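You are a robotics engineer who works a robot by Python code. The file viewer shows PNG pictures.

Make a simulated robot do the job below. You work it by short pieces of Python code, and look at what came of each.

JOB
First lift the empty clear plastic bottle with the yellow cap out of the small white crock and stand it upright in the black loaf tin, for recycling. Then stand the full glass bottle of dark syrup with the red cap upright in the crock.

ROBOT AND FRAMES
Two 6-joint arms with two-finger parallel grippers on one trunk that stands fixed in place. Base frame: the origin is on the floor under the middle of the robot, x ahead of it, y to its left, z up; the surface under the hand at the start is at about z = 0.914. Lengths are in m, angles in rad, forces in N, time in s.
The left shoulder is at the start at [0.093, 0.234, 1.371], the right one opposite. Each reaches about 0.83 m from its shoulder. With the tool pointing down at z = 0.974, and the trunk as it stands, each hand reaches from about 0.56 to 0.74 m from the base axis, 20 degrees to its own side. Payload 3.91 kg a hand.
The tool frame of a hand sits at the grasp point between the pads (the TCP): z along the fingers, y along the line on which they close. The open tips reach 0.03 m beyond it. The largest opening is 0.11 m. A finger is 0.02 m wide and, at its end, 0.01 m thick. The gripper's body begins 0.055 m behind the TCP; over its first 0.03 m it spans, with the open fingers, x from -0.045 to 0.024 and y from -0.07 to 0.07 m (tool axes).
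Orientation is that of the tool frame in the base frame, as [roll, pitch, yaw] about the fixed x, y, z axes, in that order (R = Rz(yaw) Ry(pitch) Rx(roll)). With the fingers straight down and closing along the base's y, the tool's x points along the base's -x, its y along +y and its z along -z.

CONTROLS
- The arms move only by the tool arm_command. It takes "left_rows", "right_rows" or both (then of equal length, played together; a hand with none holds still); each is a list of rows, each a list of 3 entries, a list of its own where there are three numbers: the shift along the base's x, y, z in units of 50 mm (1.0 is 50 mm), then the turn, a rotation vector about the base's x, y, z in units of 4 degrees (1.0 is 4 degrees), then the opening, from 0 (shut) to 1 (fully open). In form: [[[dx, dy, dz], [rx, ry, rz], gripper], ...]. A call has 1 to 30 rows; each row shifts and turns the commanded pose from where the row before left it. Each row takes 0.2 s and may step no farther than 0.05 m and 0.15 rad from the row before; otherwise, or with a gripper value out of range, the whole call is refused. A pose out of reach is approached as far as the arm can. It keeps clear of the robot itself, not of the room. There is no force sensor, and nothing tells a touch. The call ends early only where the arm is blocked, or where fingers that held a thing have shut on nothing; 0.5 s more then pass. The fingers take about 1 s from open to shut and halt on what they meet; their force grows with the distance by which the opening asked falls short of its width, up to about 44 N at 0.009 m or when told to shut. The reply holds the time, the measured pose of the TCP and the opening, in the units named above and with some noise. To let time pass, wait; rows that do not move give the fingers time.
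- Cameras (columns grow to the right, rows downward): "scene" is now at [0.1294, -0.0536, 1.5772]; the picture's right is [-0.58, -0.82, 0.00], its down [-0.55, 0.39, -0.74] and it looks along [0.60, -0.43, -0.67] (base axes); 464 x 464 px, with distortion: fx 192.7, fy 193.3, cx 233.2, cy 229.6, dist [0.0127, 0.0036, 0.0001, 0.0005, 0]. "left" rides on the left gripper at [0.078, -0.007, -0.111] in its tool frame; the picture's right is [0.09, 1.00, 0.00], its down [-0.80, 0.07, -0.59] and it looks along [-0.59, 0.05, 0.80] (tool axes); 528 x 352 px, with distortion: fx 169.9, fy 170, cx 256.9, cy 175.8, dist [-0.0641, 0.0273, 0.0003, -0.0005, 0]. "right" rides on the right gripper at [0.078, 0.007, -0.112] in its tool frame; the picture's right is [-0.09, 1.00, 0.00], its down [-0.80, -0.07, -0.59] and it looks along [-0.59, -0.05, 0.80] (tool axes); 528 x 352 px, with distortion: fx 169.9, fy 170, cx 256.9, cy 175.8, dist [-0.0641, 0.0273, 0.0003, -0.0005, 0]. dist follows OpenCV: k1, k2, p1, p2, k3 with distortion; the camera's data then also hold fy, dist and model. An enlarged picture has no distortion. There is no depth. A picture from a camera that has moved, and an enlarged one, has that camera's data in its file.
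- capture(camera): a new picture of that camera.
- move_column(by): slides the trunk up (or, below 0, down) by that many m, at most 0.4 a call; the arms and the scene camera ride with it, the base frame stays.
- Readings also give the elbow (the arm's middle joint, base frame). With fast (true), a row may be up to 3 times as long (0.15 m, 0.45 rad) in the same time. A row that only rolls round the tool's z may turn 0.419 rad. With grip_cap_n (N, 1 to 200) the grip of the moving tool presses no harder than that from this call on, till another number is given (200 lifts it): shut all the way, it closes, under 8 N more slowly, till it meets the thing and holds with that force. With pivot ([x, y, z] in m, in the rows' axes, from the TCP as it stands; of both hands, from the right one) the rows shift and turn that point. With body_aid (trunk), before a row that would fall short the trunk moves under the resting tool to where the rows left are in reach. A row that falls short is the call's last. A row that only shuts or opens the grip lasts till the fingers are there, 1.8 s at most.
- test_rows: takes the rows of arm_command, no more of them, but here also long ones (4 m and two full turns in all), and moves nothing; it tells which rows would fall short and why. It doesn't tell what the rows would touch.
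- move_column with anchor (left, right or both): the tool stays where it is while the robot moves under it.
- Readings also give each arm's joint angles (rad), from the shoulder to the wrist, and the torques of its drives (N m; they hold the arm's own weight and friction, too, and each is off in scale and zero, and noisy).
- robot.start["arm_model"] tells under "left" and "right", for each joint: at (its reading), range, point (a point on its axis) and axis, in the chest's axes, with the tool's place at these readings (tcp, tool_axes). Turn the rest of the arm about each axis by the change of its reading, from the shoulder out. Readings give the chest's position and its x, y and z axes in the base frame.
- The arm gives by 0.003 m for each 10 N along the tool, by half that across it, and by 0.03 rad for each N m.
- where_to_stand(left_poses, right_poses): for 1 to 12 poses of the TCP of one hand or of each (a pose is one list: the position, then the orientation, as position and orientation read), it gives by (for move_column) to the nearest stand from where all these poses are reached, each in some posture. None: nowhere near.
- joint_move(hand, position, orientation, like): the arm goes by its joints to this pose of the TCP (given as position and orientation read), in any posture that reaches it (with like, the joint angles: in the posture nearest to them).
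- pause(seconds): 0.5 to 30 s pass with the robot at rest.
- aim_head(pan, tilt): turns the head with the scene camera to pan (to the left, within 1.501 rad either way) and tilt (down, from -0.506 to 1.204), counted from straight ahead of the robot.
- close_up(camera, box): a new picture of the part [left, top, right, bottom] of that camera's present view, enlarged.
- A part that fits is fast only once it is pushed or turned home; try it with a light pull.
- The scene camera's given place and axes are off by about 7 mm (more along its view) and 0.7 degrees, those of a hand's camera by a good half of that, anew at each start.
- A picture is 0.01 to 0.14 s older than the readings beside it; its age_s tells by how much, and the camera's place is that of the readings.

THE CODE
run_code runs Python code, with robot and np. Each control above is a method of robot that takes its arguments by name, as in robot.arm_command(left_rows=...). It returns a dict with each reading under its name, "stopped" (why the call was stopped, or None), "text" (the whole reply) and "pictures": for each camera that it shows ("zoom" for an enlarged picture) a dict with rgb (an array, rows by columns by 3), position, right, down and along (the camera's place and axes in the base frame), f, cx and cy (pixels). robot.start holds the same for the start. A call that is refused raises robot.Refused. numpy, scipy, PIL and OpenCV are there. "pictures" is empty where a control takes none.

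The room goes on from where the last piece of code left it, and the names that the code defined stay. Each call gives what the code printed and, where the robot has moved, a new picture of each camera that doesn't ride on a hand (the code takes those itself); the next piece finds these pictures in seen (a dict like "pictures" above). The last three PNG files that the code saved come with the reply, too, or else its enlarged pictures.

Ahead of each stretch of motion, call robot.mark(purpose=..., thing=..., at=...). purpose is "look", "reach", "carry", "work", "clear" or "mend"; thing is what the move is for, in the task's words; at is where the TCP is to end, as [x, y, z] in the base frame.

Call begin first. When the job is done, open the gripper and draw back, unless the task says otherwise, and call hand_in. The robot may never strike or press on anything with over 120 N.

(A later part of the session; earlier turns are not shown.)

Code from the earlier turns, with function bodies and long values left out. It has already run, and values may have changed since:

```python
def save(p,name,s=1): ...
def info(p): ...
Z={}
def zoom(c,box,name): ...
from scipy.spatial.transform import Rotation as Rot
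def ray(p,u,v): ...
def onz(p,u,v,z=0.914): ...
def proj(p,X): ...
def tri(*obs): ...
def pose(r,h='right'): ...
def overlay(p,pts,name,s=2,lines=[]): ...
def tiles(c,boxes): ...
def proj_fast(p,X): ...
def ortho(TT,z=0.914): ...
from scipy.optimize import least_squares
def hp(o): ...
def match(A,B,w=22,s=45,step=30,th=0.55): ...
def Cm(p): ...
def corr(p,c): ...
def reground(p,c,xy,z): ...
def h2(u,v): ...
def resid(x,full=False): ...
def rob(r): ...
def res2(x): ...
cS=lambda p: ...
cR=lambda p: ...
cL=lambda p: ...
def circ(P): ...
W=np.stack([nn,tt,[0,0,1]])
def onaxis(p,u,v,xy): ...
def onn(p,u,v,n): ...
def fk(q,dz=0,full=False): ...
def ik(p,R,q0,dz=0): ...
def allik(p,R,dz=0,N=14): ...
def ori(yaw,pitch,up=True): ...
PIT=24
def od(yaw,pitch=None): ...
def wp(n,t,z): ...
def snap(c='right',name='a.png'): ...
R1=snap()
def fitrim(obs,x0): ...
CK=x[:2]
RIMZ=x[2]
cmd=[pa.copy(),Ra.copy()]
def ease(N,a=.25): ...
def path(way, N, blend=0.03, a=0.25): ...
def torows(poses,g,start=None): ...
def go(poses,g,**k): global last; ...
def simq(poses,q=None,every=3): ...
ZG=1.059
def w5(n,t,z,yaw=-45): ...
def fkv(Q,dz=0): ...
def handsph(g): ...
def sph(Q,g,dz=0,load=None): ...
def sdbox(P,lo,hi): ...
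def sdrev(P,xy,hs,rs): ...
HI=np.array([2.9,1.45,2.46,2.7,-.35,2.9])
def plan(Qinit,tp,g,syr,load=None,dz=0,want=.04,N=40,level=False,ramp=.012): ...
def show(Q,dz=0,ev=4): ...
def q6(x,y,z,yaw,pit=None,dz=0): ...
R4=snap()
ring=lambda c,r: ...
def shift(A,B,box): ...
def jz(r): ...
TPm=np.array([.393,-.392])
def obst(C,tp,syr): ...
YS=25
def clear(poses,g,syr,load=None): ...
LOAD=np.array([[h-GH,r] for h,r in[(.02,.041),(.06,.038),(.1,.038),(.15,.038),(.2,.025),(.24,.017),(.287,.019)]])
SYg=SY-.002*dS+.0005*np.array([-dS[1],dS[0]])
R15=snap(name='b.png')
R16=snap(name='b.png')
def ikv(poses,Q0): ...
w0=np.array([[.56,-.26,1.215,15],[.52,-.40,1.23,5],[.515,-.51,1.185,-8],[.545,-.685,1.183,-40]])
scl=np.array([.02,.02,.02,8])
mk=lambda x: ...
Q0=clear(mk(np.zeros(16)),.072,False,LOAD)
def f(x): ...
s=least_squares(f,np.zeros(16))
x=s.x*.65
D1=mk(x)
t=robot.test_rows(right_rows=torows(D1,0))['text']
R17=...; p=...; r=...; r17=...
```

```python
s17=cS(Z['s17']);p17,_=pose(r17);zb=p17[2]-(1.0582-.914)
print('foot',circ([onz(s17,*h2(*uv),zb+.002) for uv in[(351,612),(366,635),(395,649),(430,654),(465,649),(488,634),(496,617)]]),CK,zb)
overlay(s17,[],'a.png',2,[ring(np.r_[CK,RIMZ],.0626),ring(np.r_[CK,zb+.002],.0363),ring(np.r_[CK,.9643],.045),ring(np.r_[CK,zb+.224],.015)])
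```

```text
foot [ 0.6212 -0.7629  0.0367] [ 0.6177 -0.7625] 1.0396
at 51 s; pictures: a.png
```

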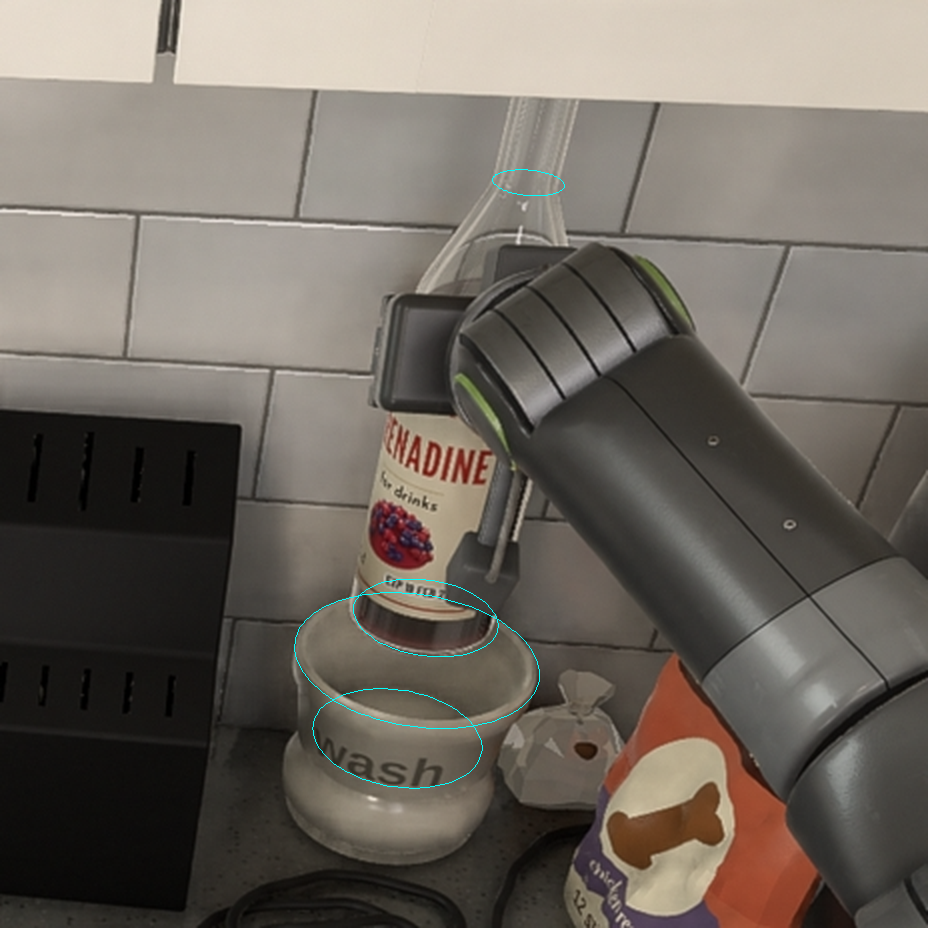

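```python
CP=CK+[-.002,.0007]
zs=[1.179,1.169,1.156,1.143,1.131,1.122,1.116,1.112,1.1095,1.1075]
E=[(np.r_[CK+(CP-CK)*min(1,(i+1)/3),z],od(-45)) for i,z in enumerate(zs)]
r=go(E,0.0); r18=r
R18=snap(name='b.png');print(shift(R17,R18,(235,60,305,195)))
p=zoom('scene',[250,130,350,230],'s18');save(p,'s18.png',2)
```

```text
stopped None t 53.7 p [ 0.6164 -0.7626  1.1097] err [ 0.0007 -0.0008  0.0022] [-0.0022  0.0021 -0.0001] gap 0.0697 q [0.463, 0.942, 0.0, 0.92, 0.168, -0.583, 0.745] tq [18.79, 18.47, 0.47, 6.63, -0.88, 1.93, 0.19] chest [0.0066, -0.0046, 1.3643]
[-0.0294  0.095 ]
s18 (464, 464, 3) {'position': [0.1323, -0.0566, 1.5759], 'right': [-0.5768, -0.8169, 0.0008], 'down': [-0.5512, 0.3885, -0.7384], 'along': [0.6029, -0.4263, -0.6744], 'f': 899.6, 'cx': -78.1, 'cy': 461.9, 'age_s': 0.051}
at 54 s; pictures: scene, b.png, s18.png
```

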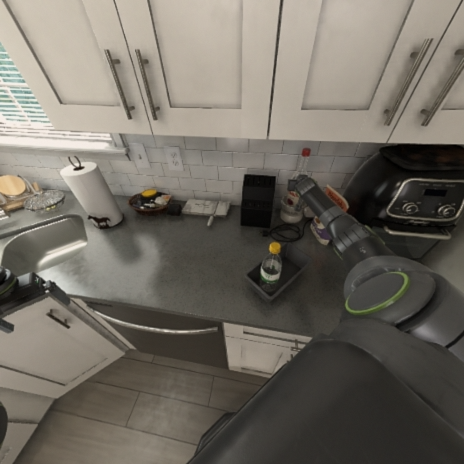

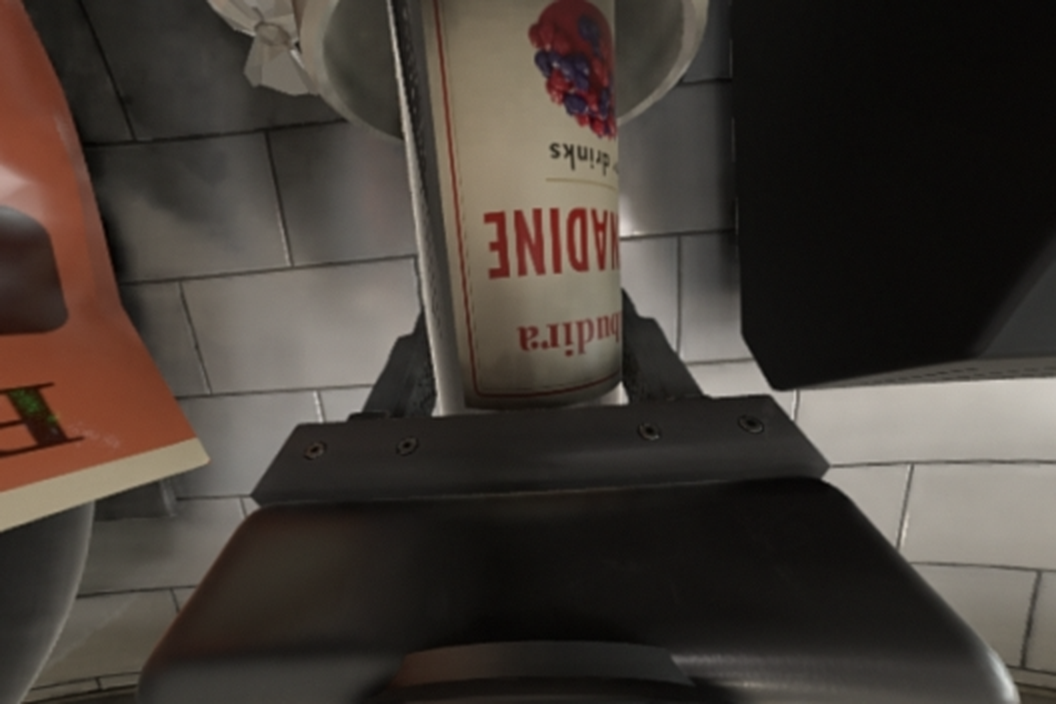

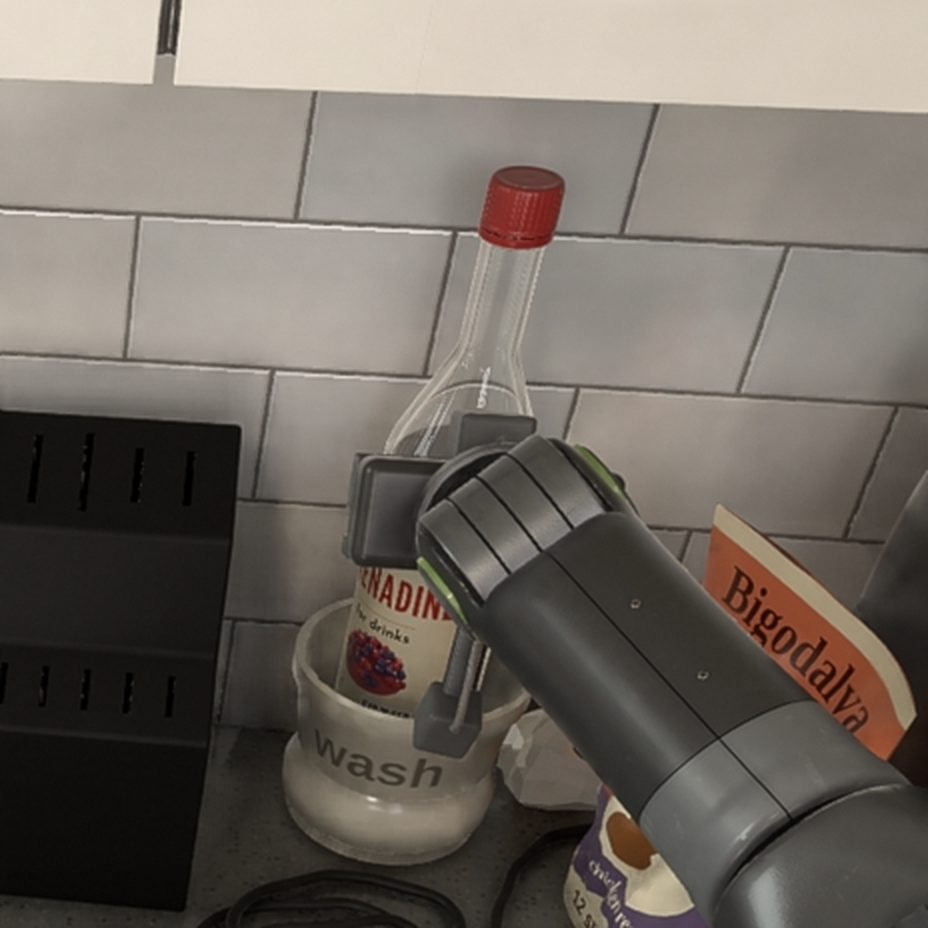

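```python
END=wp(.78,-.108,1.135)
robot.mark(purpose='clear',thing='full glass bottle of dark syrup with the red cap',at=END.tolist())
r=go([tuple(cmd)],1.0)
F=path([[*cmd[0],-45,PIT],[*END,-45,PIT]],10,a=.3)
clear(F,.11,False)
if r['right_finger_gap']>.1: r=go(F,1.0)
R19=snap(name='b.png')
p=zoom('scene',[250,130,350,230],'s19');save(p,'s19.png',2)
p=zoom('scene',[235,225,325,315],'s20');save(p,'s20.png',2)
```

```text
stopped None t 55.4 p [ 0.6168 -0.7622  1.1059] err [ 0.0011 -0.0004 -0.0016] [0.0001 0.004  0.0028] gap 0.1093 q [0.471, 0.934, 0.0, 0.894, 0.166, -0.564, 0.738] tq [13.91, 14.32, 0.52, 4.03, -0.28, 0.76, 0.01] chest [0.0065, -0.0023, 1.3639]
min [-0.16  0.93  0.92  0.04 -1.07  0.76] max [ 0.45  1.17  1.88  0.16 -0.58  1.36] step [0.09 0.03 0.15 0.02 0.08 0.08]
{'cab': 0.137, 'h1': 0.471, 'h2': 0.192, 'counter': 0.141, 'block': 0.032, 'bag': 0.019, 'fry': 0.08, 'tin': 0.087, 'pb': 0.085}
pb [0.126 0.134 0.138 0.136 0.131 0.117 0.103 0.092 0.086 0.085]
stopped None t 57.9 p [ 0.4767 -0.6279  1.1335] err [ 0.0015  0.     -0.0015] [-0.0013  0.0025  0.0018] gap 0.1093 q [-0.159, 1.18, 0.0, 1.89, 0.045, -1.077, 1.365] tq [6.65, 12.82, 0.5, 2.82, -0.81, 0.13, 0.03] chest [0.0044, -0.0021, 1.3639]
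s19 (464, 464, 3) {'position': [0.1293, -0.0543, 1.5761], 'right': [-0.5768, -0.8169, 0.0008], 'down': [-0.5498, 0.3874, -0.74], 'along': [0.6042, -0.4273, -0.6726], 'f': 899.6, 'cx': -78.1, 'cy': 461.9, 'age_s': 0.025}
s20 (464, 464, 3) {'position': [0.1293, -0.0543, 1.5761], 'right': [-0.5768, -0.8169, 0.0008], 'down': [-0.5498, 0.3874, -0.74], 'along': [0.6042, -0.4273, -0.6726], 'f': 996.5, 'cx': -9.2, 'cy': 24.1, 'age_s': 0.025}
at 58 s; pictures: scene, b.png, s19.png, s20.png
```

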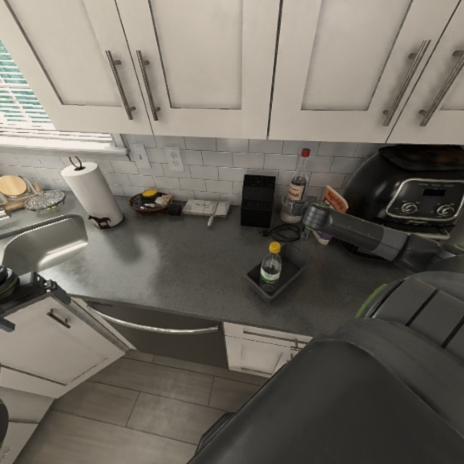

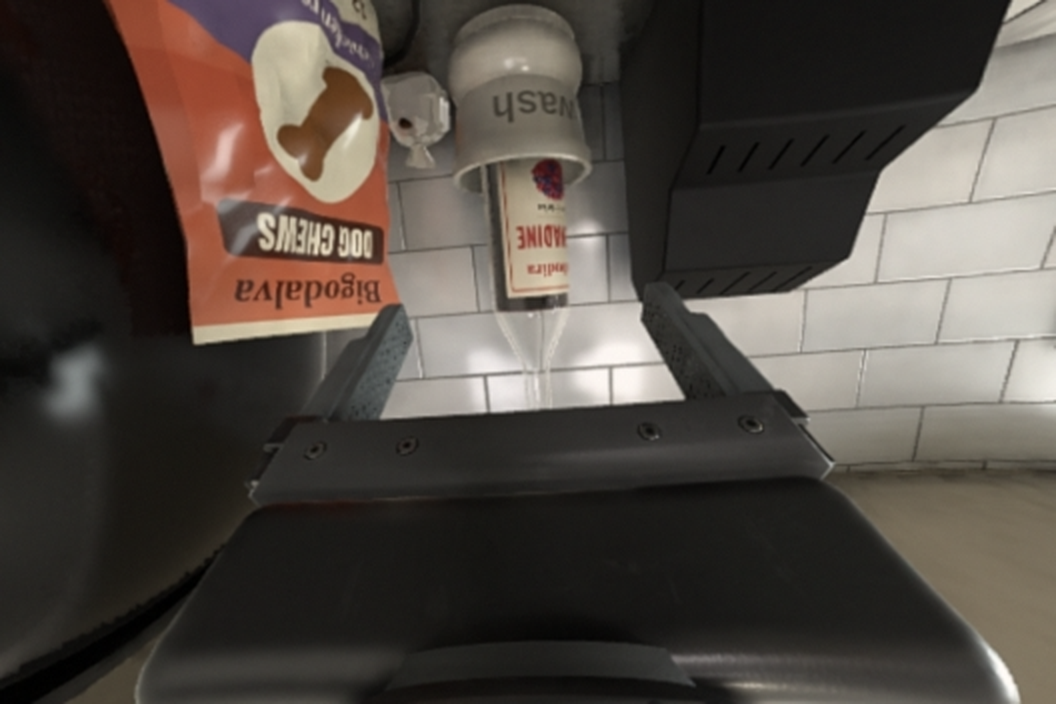

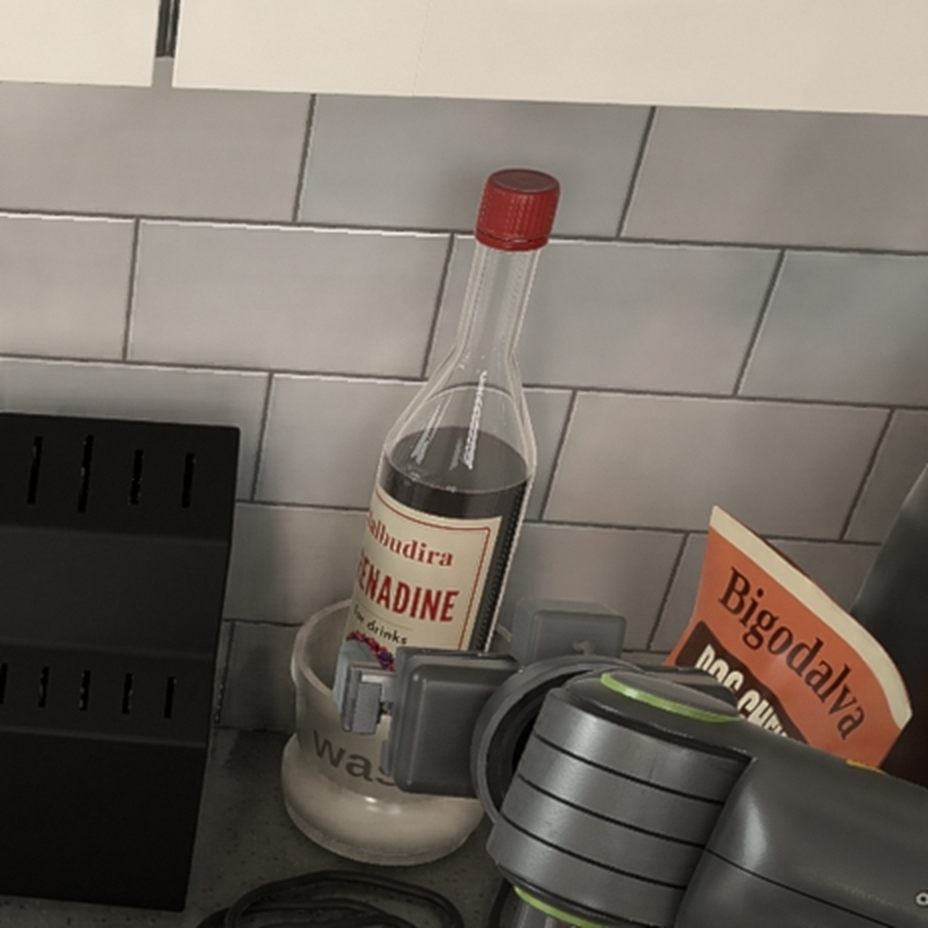

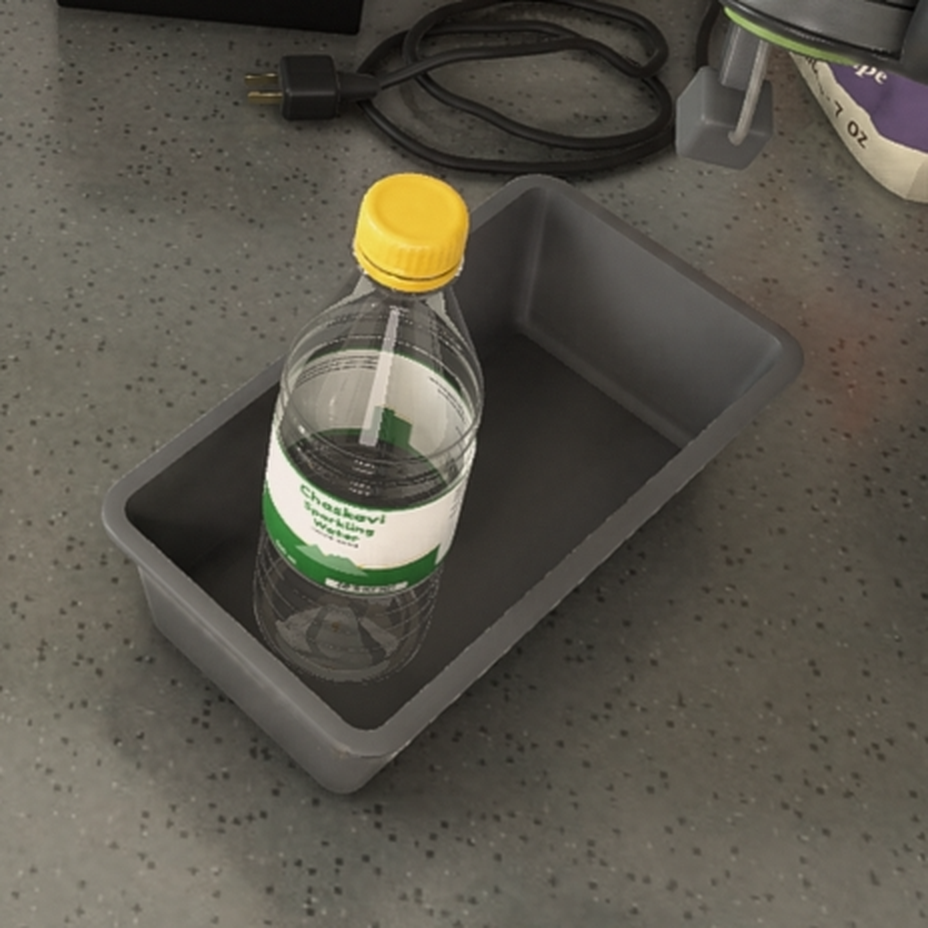

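```python
s19,s20=cS(Z['s19']),cS(Z['s20'])
print('syrup cap top',onz(s19,*h2(524,181),.9643+.299),'crock',CK)
print('plastic cap',onz(s20,*h2(416,205),1.133),'foot',onz(s20,*h2(340,620),.917))
print('tin corners',[onz(s20,*h2(*uv),.983)[:2] for uv in[(802,357),(104,514)]])
```

```text
syrup cap top [ 0.6228 -0.7683  1.2633] crock [ 0.6177 -0.7625]
plastic cap [ 0.3932 -0.3905  1.133 ] foot [ 0.3892 -0.3872  0.917 ]
tin corners [array([ 0.3443, -0.5643]), array([ 0.4413, -0.3168])]
at 58 s; pictures: none, as the robot has not moved
```

Request:
hand_in()

```text
Handed in.
```

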